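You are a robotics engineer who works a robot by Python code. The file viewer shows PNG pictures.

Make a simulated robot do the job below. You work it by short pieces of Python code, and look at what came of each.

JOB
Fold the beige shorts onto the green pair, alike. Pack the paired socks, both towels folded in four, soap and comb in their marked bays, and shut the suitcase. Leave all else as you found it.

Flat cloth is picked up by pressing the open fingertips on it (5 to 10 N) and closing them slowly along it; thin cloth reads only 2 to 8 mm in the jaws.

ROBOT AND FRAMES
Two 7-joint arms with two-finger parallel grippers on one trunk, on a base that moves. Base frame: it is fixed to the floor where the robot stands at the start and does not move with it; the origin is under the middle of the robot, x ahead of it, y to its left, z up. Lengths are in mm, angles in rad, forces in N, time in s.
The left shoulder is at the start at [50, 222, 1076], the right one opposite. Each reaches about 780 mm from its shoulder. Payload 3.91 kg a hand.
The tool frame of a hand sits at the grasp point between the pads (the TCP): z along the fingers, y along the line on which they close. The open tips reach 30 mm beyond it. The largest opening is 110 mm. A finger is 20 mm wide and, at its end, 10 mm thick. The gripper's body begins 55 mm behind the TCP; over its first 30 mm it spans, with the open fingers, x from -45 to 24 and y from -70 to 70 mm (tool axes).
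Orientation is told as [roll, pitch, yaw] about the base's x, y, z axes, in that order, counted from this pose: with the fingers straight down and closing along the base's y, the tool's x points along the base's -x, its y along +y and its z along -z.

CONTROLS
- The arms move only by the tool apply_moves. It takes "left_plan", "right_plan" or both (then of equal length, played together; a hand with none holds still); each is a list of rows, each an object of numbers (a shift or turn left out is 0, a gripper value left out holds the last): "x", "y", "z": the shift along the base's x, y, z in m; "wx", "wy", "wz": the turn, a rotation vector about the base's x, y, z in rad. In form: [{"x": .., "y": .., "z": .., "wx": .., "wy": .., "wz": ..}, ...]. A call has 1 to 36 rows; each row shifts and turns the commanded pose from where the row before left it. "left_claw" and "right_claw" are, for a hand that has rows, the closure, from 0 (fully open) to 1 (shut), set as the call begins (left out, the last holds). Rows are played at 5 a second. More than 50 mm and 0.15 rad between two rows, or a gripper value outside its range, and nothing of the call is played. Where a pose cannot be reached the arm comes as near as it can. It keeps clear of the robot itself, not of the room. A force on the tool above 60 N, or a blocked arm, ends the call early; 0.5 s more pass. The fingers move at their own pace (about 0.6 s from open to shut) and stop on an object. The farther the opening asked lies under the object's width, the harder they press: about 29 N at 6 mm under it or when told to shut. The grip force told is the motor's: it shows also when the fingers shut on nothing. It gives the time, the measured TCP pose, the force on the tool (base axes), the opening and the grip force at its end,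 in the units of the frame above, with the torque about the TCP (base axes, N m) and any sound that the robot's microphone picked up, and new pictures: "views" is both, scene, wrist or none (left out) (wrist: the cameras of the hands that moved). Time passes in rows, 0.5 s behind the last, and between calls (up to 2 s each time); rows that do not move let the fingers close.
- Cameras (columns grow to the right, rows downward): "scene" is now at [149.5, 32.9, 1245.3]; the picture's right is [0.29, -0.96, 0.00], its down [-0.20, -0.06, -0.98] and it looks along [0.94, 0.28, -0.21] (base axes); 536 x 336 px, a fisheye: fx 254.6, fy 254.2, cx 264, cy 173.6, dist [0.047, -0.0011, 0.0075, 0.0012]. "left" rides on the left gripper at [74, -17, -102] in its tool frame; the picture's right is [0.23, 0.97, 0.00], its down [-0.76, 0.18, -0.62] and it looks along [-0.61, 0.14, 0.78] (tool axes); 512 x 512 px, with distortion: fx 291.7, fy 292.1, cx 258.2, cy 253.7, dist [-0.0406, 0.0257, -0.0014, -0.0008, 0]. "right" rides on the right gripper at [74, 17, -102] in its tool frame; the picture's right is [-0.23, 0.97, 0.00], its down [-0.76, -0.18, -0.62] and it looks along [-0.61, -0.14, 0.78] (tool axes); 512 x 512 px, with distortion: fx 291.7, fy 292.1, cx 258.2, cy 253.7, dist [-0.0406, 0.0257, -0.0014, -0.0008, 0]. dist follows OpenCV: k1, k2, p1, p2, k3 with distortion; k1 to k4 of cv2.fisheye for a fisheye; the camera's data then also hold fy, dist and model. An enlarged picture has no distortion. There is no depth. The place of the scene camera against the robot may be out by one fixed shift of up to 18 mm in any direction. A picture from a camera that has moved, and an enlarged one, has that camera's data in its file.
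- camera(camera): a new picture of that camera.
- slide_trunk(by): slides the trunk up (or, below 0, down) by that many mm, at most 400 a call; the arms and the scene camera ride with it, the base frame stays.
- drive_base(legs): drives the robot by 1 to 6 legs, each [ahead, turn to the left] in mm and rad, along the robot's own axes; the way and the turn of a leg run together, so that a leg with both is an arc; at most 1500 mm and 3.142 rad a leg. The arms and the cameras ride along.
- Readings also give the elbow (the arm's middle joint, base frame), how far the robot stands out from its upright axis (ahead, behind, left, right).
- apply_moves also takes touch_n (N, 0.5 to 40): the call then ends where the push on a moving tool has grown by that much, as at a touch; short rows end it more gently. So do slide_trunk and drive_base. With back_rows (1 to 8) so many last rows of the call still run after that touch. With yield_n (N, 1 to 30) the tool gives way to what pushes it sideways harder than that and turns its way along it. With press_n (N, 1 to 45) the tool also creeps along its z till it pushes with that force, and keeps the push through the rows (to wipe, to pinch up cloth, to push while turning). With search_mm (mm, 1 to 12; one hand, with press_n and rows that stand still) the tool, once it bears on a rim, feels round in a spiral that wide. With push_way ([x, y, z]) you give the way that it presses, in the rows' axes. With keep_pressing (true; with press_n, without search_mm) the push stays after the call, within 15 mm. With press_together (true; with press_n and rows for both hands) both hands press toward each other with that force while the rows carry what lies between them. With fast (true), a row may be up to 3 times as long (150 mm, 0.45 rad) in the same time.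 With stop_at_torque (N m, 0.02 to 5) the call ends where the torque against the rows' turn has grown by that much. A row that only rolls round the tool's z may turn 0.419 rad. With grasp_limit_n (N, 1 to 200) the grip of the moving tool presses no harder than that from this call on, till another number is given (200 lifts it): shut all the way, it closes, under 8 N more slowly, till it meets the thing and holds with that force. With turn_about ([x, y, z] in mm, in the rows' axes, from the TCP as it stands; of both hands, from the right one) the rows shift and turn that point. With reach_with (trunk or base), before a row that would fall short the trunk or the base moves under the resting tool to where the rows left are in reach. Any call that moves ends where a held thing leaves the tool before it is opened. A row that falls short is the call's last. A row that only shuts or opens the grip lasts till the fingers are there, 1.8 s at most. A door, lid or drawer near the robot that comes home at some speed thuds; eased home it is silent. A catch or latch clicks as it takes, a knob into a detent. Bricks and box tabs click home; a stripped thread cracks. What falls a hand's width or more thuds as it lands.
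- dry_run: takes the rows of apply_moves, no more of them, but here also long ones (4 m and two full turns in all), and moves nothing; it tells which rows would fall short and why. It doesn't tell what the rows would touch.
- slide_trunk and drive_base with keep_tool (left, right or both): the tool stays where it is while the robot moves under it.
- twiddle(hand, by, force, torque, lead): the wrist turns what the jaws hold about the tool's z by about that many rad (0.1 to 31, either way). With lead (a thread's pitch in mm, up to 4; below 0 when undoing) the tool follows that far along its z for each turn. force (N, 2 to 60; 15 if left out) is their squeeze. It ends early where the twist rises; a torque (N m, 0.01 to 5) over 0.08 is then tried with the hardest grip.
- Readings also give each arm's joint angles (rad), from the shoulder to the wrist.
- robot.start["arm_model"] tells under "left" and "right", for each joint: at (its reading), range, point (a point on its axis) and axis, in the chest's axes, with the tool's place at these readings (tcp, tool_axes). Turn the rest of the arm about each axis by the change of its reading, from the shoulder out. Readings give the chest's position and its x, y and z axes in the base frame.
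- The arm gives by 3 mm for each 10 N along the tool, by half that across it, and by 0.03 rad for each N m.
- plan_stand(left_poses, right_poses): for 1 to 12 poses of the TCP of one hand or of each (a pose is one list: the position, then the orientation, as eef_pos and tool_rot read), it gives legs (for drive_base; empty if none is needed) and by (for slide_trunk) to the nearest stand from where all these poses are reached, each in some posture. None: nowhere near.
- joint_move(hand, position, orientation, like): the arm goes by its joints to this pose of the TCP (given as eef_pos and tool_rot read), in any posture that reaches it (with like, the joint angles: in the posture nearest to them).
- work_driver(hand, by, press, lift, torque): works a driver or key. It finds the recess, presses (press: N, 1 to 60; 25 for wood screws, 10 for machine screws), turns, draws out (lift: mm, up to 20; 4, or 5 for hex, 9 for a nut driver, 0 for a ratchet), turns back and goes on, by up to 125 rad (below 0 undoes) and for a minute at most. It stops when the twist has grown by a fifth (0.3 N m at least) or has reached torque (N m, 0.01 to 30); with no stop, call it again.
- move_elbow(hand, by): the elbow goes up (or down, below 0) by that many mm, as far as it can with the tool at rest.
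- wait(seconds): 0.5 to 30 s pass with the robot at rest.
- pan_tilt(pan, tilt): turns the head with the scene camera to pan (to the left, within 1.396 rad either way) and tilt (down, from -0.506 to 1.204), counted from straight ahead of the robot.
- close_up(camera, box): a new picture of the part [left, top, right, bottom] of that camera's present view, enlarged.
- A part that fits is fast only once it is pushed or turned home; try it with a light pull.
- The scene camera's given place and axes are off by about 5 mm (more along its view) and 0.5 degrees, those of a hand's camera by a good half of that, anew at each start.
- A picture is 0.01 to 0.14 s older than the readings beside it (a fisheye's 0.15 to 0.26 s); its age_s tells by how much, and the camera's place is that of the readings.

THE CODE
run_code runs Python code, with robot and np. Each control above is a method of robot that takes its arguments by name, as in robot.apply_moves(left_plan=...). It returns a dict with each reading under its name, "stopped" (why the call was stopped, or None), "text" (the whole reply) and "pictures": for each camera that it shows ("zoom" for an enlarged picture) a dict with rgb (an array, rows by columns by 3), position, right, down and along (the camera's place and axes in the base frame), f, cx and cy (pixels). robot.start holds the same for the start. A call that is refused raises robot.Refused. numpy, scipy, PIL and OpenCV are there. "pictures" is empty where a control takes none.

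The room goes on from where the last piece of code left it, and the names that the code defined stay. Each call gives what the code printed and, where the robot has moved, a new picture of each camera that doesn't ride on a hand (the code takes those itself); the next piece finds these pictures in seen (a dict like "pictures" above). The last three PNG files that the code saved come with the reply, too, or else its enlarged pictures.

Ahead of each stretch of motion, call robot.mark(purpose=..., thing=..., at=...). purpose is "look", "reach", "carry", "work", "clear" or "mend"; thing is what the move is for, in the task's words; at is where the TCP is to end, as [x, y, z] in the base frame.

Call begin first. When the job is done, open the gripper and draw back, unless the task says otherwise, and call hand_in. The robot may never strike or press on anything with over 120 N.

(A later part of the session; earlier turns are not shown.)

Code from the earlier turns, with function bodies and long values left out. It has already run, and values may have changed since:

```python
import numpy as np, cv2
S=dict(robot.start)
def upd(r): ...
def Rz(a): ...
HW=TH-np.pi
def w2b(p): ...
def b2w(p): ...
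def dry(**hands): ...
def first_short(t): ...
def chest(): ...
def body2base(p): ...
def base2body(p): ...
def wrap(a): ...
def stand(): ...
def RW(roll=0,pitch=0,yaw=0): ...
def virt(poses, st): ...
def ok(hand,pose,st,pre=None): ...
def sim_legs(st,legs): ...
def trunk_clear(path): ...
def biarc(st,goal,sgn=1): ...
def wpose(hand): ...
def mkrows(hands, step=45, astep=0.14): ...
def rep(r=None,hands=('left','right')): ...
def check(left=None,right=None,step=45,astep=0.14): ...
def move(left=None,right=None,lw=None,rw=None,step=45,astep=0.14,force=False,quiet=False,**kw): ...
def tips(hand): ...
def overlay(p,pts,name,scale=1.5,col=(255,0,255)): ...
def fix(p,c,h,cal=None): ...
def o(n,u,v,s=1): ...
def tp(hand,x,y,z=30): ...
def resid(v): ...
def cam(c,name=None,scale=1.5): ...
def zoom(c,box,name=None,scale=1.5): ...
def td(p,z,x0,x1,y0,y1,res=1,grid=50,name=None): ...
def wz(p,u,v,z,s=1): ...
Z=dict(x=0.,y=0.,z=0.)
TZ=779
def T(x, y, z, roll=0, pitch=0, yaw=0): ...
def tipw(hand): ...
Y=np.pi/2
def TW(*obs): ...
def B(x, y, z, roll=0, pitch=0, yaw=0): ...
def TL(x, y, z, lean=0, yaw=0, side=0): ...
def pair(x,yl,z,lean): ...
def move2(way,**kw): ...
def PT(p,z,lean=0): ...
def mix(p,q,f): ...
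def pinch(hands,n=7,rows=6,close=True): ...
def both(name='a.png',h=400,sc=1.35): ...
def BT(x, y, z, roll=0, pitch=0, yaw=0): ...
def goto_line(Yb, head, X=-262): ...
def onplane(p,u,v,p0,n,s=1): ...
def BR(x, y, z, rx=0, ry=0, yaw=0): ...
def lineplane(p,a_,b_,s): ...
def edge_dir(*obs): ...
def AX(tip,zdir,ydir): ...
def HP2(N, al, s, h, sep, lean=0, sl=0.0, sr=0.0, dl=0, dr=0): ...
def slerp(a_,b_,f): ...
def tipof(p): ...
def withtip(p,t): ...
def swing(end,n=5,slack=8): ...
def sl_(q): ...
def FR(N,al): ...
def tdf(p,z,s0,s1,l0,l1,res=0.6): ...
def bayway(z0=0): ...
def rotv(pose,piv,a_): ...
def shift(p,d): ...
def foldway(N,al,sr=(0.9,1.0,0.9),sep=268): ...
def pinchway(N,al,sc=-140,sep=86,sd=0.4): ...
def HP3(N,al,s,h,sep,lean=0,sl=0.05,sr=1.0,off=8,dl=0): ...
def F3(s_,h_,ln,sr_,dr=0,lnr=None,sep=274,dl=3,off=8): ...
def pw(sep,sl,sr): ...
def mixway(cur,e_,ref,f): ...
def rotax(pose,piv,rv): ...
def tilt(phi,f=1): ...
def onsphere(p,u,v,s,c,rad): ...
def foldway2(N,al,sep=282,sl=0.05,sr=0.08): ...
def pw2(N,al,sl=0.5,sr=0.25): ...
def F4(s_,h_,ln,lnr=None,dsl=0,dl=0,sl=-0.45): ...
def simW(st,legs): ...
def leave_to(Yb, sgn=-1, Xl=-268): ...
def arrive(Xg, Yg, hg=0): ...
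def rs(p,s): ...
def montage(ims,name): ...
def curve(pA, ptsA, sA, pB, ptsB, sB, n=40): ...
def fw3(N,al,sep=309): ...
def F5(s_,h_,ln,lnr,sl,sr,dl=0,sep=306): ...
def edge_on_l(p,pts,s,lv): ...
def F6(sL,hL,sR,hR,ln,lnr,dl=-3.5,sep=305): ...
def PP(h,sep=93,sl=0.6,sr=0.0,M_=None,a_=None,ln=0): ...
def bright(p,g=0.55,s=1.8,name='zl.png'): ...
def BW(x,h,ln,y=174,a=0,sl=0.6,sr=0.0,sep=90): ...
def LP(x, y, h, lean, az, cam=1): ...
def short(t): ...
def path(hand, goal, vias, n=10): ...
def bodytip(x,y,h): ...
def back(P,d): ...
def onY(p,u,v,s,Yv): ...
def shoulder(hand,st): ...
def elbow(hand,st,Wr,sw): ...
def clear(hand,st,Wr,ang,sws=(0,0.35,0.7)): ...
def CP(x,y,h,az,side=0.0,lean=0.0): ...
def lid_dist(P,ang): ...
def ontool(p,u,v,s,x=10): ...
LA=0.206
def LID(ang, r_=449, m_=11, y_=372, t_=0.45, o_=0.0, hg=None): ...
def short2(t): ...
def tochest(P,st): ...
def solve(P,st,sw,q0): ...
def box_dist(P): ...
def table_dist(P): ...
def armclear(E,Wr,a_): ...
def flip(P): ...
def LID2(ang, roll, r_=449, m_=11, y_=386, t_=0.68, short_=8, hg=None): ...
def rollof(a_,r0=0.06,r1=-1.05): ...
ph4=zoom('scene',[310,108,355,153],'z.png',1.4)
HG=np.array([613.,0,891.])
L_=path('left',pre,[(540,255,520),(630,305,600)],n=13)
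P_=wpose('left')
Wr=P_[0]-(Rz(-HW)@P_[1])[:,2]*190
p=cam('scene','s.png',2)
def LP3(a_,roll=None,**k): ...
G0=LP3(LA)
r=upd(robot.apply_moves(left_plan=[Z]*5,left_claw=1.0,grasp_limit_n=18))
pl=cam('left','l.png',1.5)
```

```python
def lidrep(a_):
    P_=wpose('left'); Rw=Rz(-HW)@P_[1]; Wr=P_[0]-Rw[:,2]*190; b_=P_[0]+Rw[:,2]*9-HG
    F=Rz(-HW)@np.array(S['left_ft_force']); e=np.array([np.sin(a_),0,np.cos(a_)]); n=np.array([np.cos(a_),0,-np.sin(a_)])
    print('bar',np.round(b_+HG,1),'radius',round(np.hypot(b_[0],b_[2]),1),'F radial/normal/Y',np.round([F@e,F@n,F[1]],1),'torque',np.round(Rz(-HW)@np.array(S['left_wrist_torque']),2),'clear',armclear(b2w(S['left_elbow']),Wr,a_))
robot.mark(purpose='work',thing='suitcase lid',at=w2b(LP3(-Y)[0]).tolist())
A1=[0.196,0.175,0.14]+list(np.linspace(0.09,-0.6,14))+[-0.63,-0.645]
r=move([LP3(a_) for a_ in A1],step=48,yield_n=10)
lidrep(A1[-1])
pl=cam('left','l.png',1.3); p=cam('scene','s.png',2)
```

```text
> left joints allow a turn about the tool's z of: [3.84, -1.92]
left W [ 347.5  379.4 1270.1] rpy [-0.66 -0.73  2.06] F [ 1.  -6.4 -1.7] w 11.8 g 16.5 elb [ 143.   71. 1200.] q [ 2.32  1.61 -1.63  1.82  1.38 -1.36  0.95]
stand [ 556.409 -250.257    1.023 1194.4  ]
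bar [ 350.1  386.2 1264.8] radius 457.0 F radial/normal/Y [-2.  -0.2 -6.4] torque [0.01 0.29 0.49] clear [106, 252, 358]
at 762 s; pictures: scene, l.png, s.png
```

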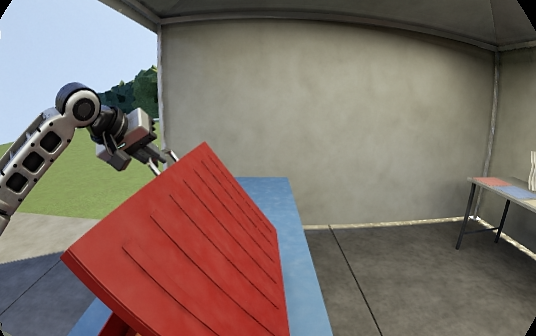

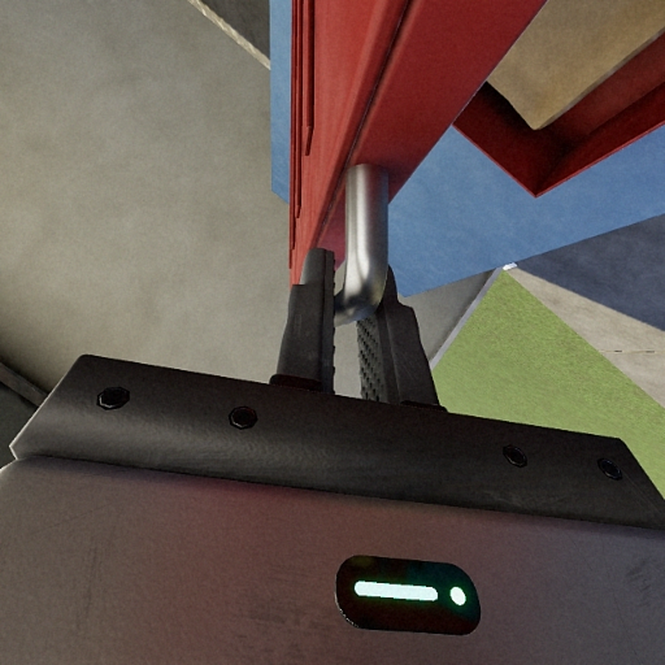

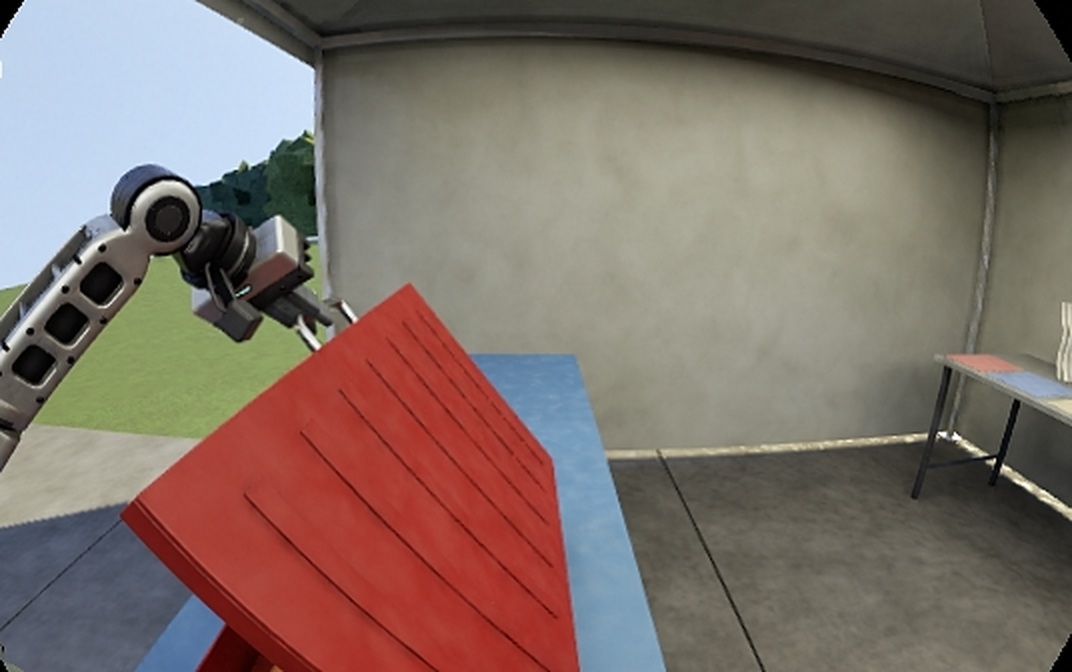

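```python
def LP3(a_,roll=None,y_=None): 
    y_=386+0.009*457*(np.sin(a_)-np.sin(-0.645)) if y_ is None else y_
    return LID2(a_,rollof(a_) if roll is None else roll,r_=457,m_=15.0,y_=y_-1,t_=0.72,short_=9)
A2=[-0.66,-0.69]+list(np.linspace(-0.735,-1.24,11))+[-1.275,-1.295]
print(check([LP3(a_) for a_ in A2+list(np.linspace(-1.33,-Y-0.02,8))],None,48,0.14))
r=move([LP3(a_) for a_ in A2],step=48,yield_n=10)
lidrep(A2[-1])
pl=cam('left','l.png',1.3); p=cam('scene','s.png',2)
```

```text
every row is in reach
  > left joints allow a turn about the tool's z of: [3.142, -3.316]
left W [ 172.7  377.8 1032.2] rpy [-1.07 -0.5   2.29] F [-1.1 -2.9 -0.8] w 12.1 g 17.1 elb [ 124.  -47. 1074.] q [ 2.38  2.19 -2.04  1.47  1.94 -0.9   0.09]
stand [ 556.253 -249.512    1.023 1194.4  ]
bar [ 177.2  384.5 1028.4] radius 456.9 F radial/normal/Y [ 0.8 -1.1 -2.9] torque [-0.53  0.18  0.05] clear [73, 160, 235]
at 766 s; pictures: scene, l.png, s.png
```

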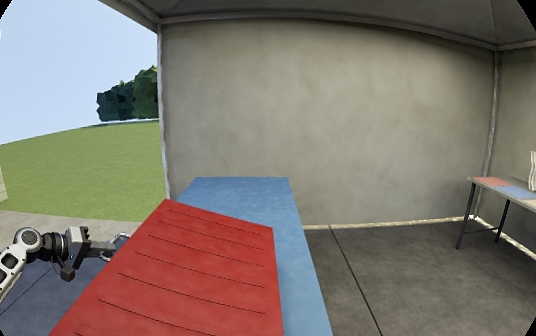

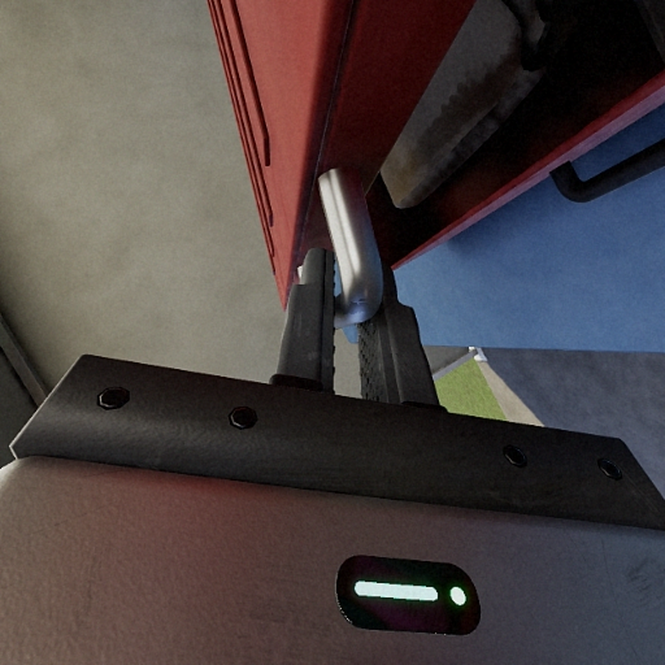

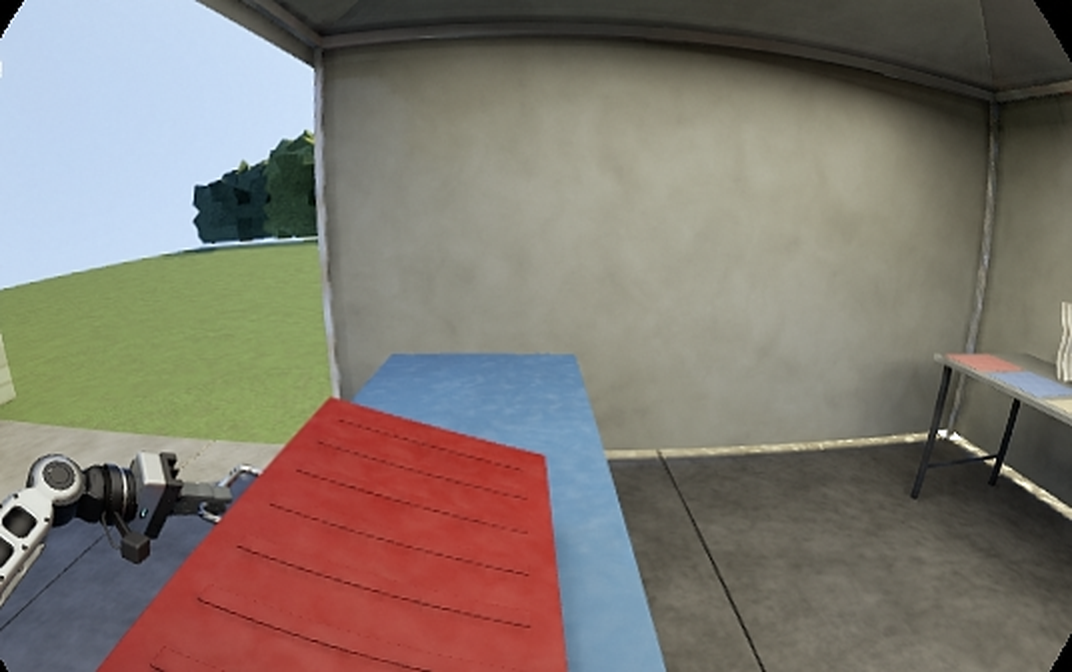

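```python
upd(robot.pan_tilt(pan=0.75,tilt=0.72))
r=move([LP3(a_) for a_ in [-1.32,-1.355,-1.395,-1.435,-1.47,-1.495,-1.515]],step=48,yield_n=10)
lidrep(-1.515)
assert not r['stopped']
r=move([LP3(a_) for a_ in np.arange(-1.524,-1.607,-0.008)],step=48,touch_n=10)
P_=wpose('left'); b_=P_[0]+(Rz(-HW)@P_[1])[:,2]*9-HG; aa=np.arctan2(b_[0],b_[2])-np.arctan2(15,457); print('angle',aa); lidrep(aa)
pl=cam('left','l.png',1.5); p=cam('scene','s.png',2)
```

```text
> left joints allow a turn about the tool's z of: [2.793, -3.491]
left W [152.7 377.5 935.1] rpy [-1.18 -0.4   2.34] F [-1.6 -2.9 -4.5] w 12.1 g 17.1 elb [ 151.  -33. 1029.] q [ 2.64  2.28 -2.28  1.15  2.1  -0.98 -0.25]
stand [ 556.371 -249.433    1.023 1194.4  ]
bar [157.8 384.3 931.9] radius 457.1 F radial/normal/Y [ 1.4 -4.6 -2.9] torque [-0.24 -0.4   0.05] clear [60, 97, 179]
STOPPED: stopped in row 10 (left hand): the force on the tool changed by as much as was asked; the commanded pose now lies on the row's line, as far along as the tool got
  > left joints allow a turn about the tool's z of: [2.618, -3.491]
  > stopped in row 10 (left hand): the force on the tool changed by as much as was asked; the commanded pose now lies on the row's line, as far along as the tool got
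left W [150.9 377.6 908.1] rpy [-1.22 -0.38  2.36] F [ 2.4 -1.3  2.3] w 12.1 g 17.4 elb [ 163.  -23. 1016.] q [ 2.74  2.31 -2.33  1.03  2.13 -1.03 -0.35]
stand [ 556.567 -249.473    1.023 1194.3  ]
angle -1.572440611465079
bar [156.1 384.4 905.2] radius 457.2 F radial/normal/Y [-2.4  2.3 -1.3] torque [-0.63  0.17  0.18] clear [55, 76, 146]
at 771 s; pictures: scene, l.png, s.png
```

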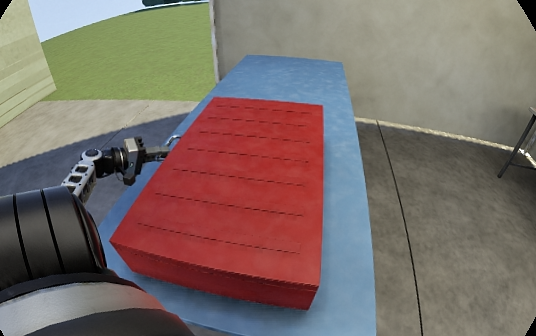

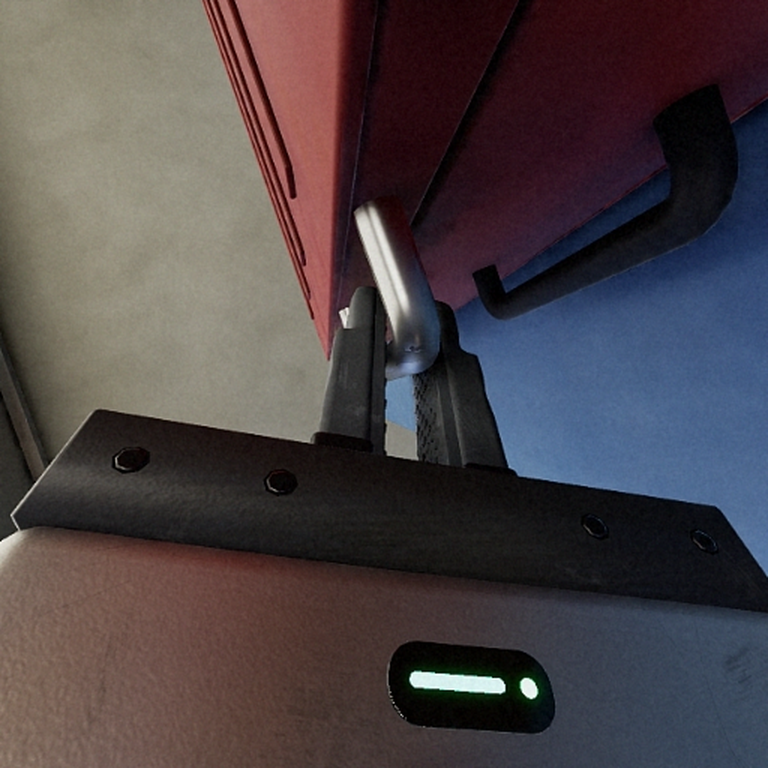

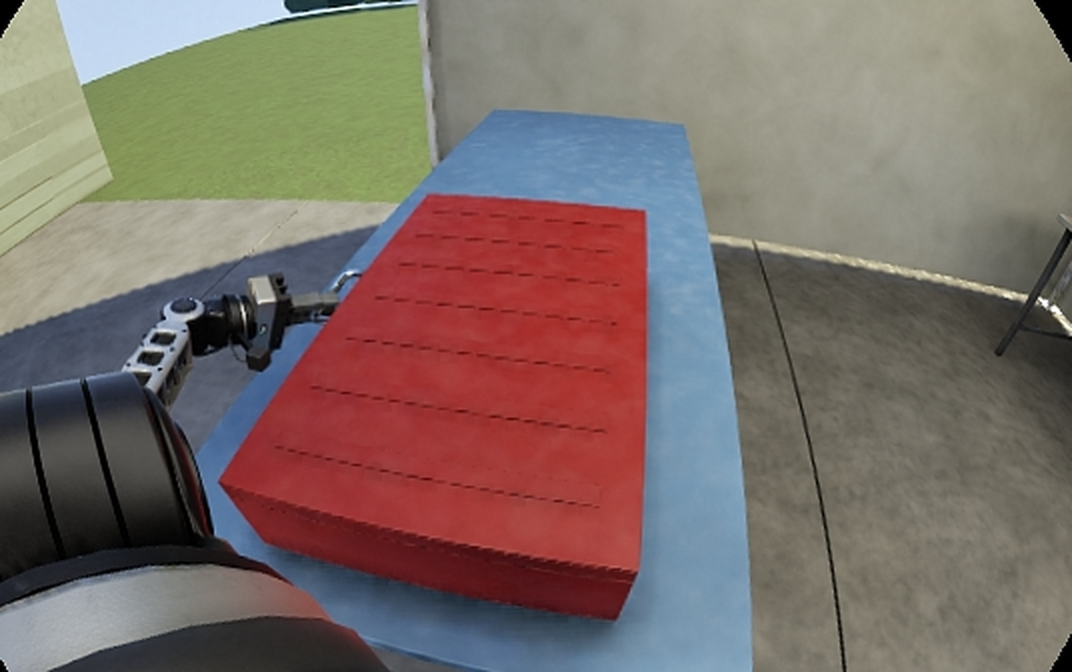

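```python
print([l for l in r['text'].split('\n') if 'sound' in l or 'click' in l or 'thud' in l])
z1_=zoom('scene',[100,225,170,295],'z.png',1.4); z2_=zoom('left',[230,0,400,170],'z2.png',1.4); z3_=zoom('scene',[265,260,335,330],'z1.png',1.4)
```

```text
[]
at 771 s; pictures: z.png, z2.png, z1.png
```

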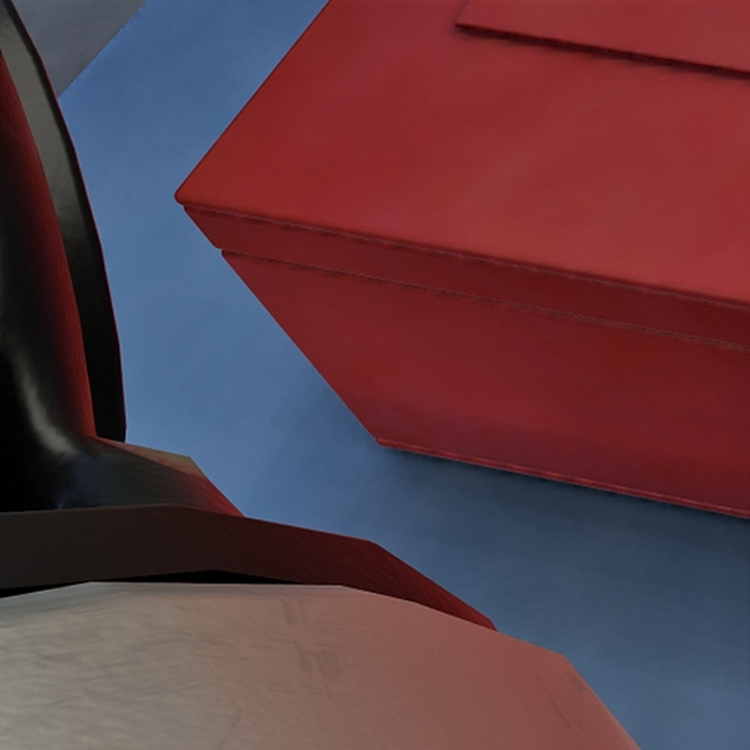

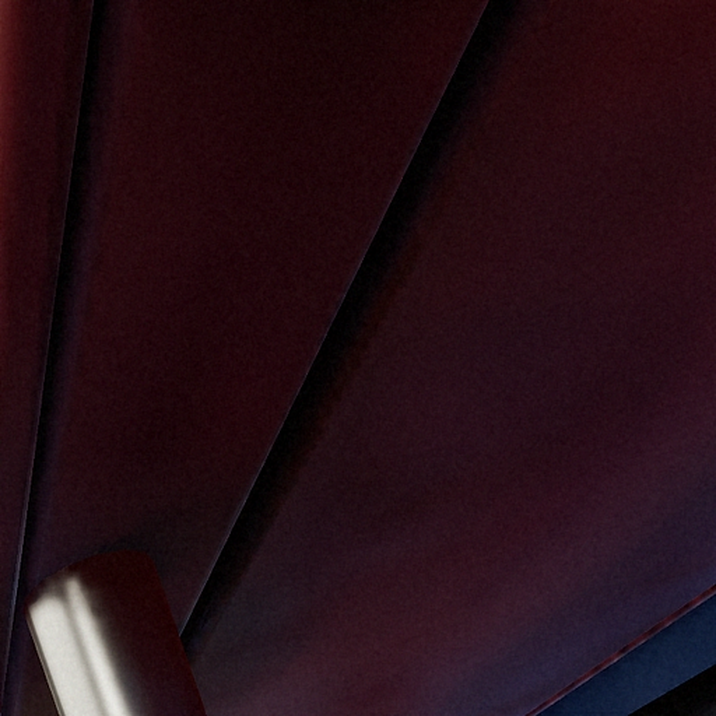

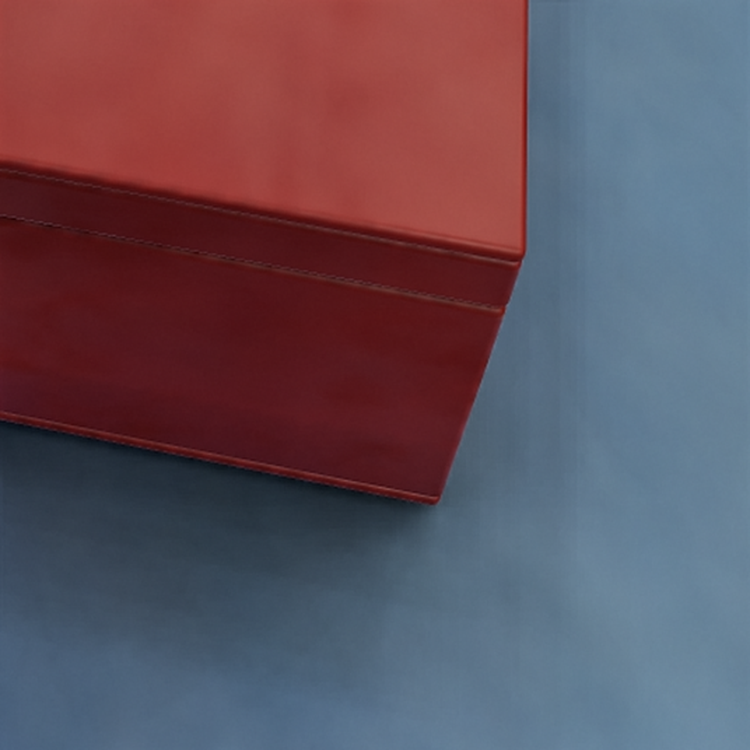

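```python
P_=wpose('left'); b1=back(P_,20); b2=back(P_,60); b3=(b2[0]+[-25,-45,55],b2[1]); b4=(b2[0]+[-35,-90,135],b2[1])
print(check([b1,b2,b3,b4],None,40,0.14))
robot.mark(purpose='clear',thing='suitcase lid handle',at=w2b(b4[0]).tolist())
r=upd(robot.apply_moves(left_plan=[Z],left_claw=1-28/110)); rep(r,('left',))
r=move([b1,b2],step=[10,20])
r=move([b3,b4],step=40,lw=70)
pl=cam('left','l.png',1.5); p=cam('scene','s.png',2)
```

```text
every row is in reach
  > left joints allow a turn about the tool's z of: [2.618, -3.491]
left W [150.7 377.7 907.1] rpy [-1.23 -0.39  2.35] F [1.9 0.  1.9] w 28.2 g 0.0 elb [ 165.  -22. 1015.] q [ 2.75  2.3  -2.33  1.02  2.13 -1.04 -0.37]
stand [ 556.567 -249.473    1.023 1194.4  ]
  > left joints allow a turn about the tool's z of: [2.618, -3.665]
left W [116.4 332.6 926.9] rpy [-1.22 -0.38  2.36] F [ 0.1 -2.   1.3] w 28.2 g 0.1 elb [ 151.  -60. 1023.] q [ 2.56  2.35 -2.14  1.11  2.15 -1.11 -0.34]
stand [ 556.587 -249.375    1.023 1194.4  ]
  > left joints allow a turn about the tool's z of: [2.967, -3.316]
left W [  81.9  242.1 1061.9] rpy [-1.23 -0.38  2.36] F [ 1.5 -0.8  1. ] w 70.1 g 0.0 elb [ 126. -140. 1070.] q [ 2.17  2.47 -1.66  1.44  2.22 -1.26 -0.05]
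stand [ 556.587 -249.375    1.023 1194.4  ]
at 775 s; pictures: scene, l.png, s.png
```

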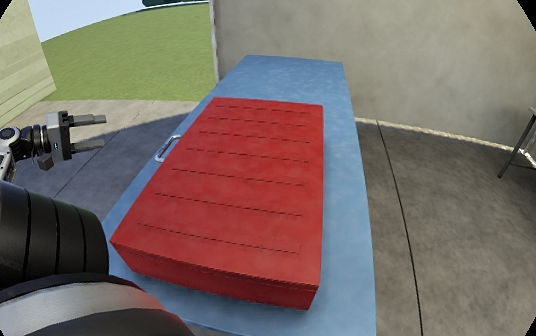

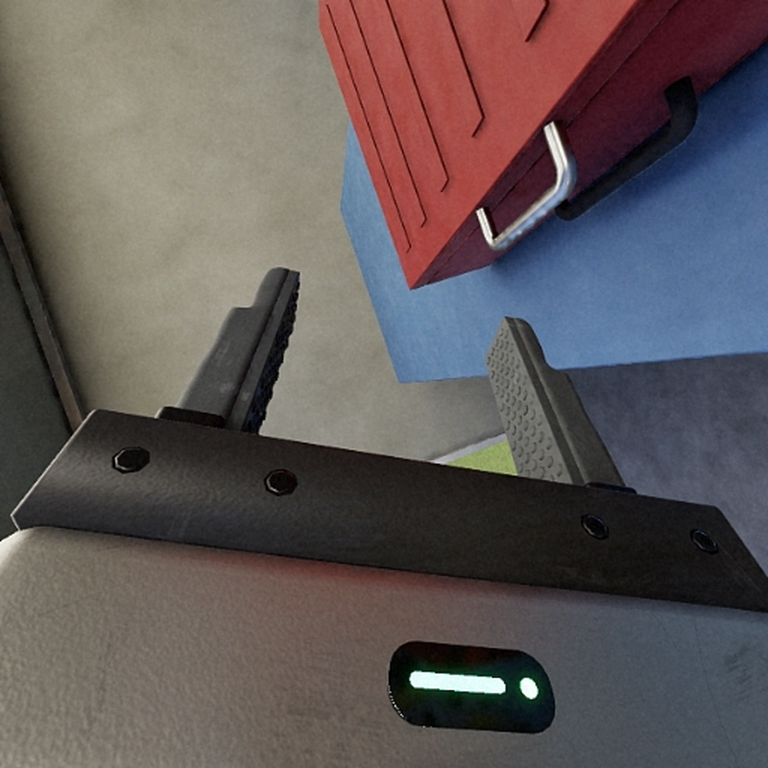

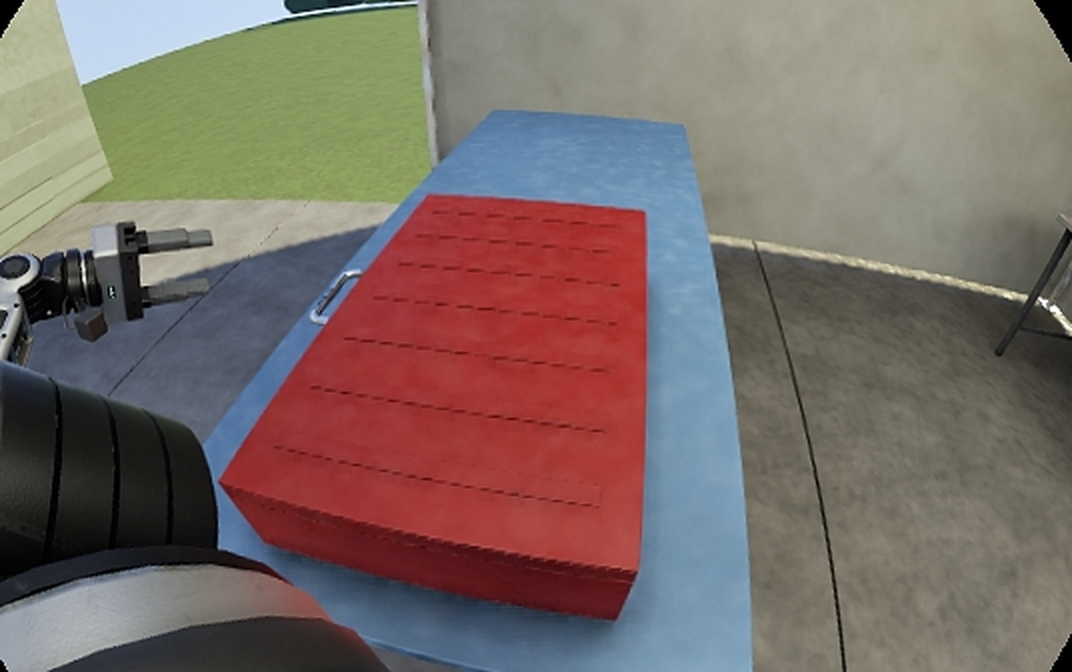

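```python
print('lid corners',[wz(p,*uv,915,2).tolist() for uv in [(219,481),(638,569),(647,211),(428,195)]],'foot',wz(p,619,621,TZ,2))
z1_=zoom('scene',[100,225,170,295],'z.png',1.2); z2_=zoom('left',[290,0,490,200],'z2.png',1.5)
print(S['left_width'],S['right_width'],tipw('left'),tipw('right'))
```

```text
lid corners [[197.9, 75.6, 915.0], [615.1, 81.2, 915.0], [609.3, 760.3, 915.0], [189.7, 748.5, 915.0]] foot [618.7  81.2 779. ]
70.1 44.3 [ 99.1 264.8 273.5] [ 962.2 -160.8  285.2]
at 775 s; pictures: z.png, z2.png
```

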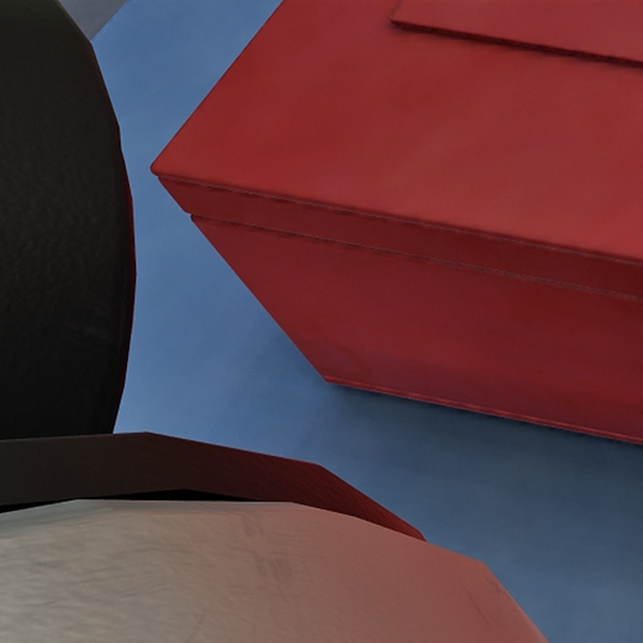

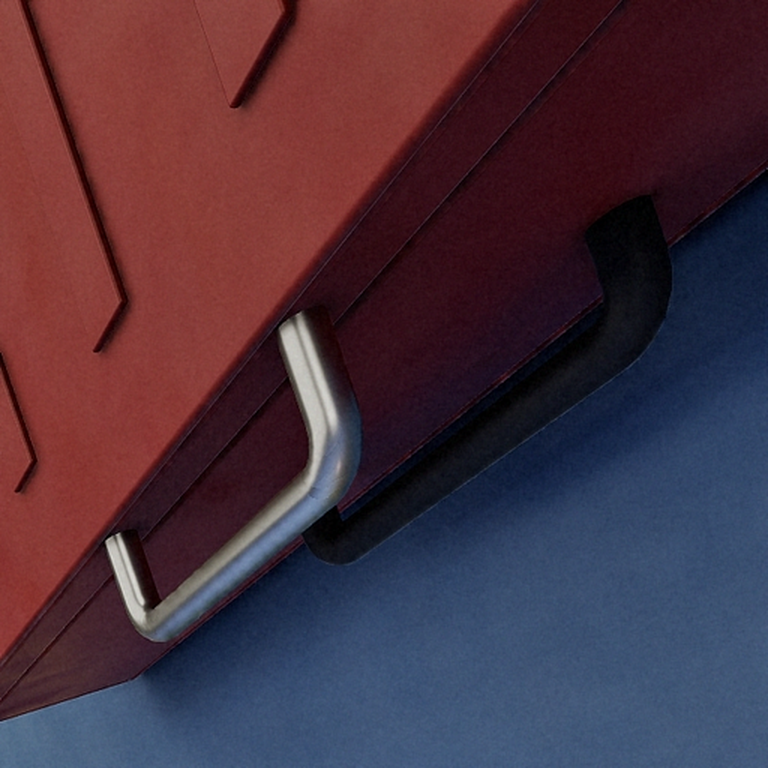

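Request:
hand_in()

```text
Handed in.
```

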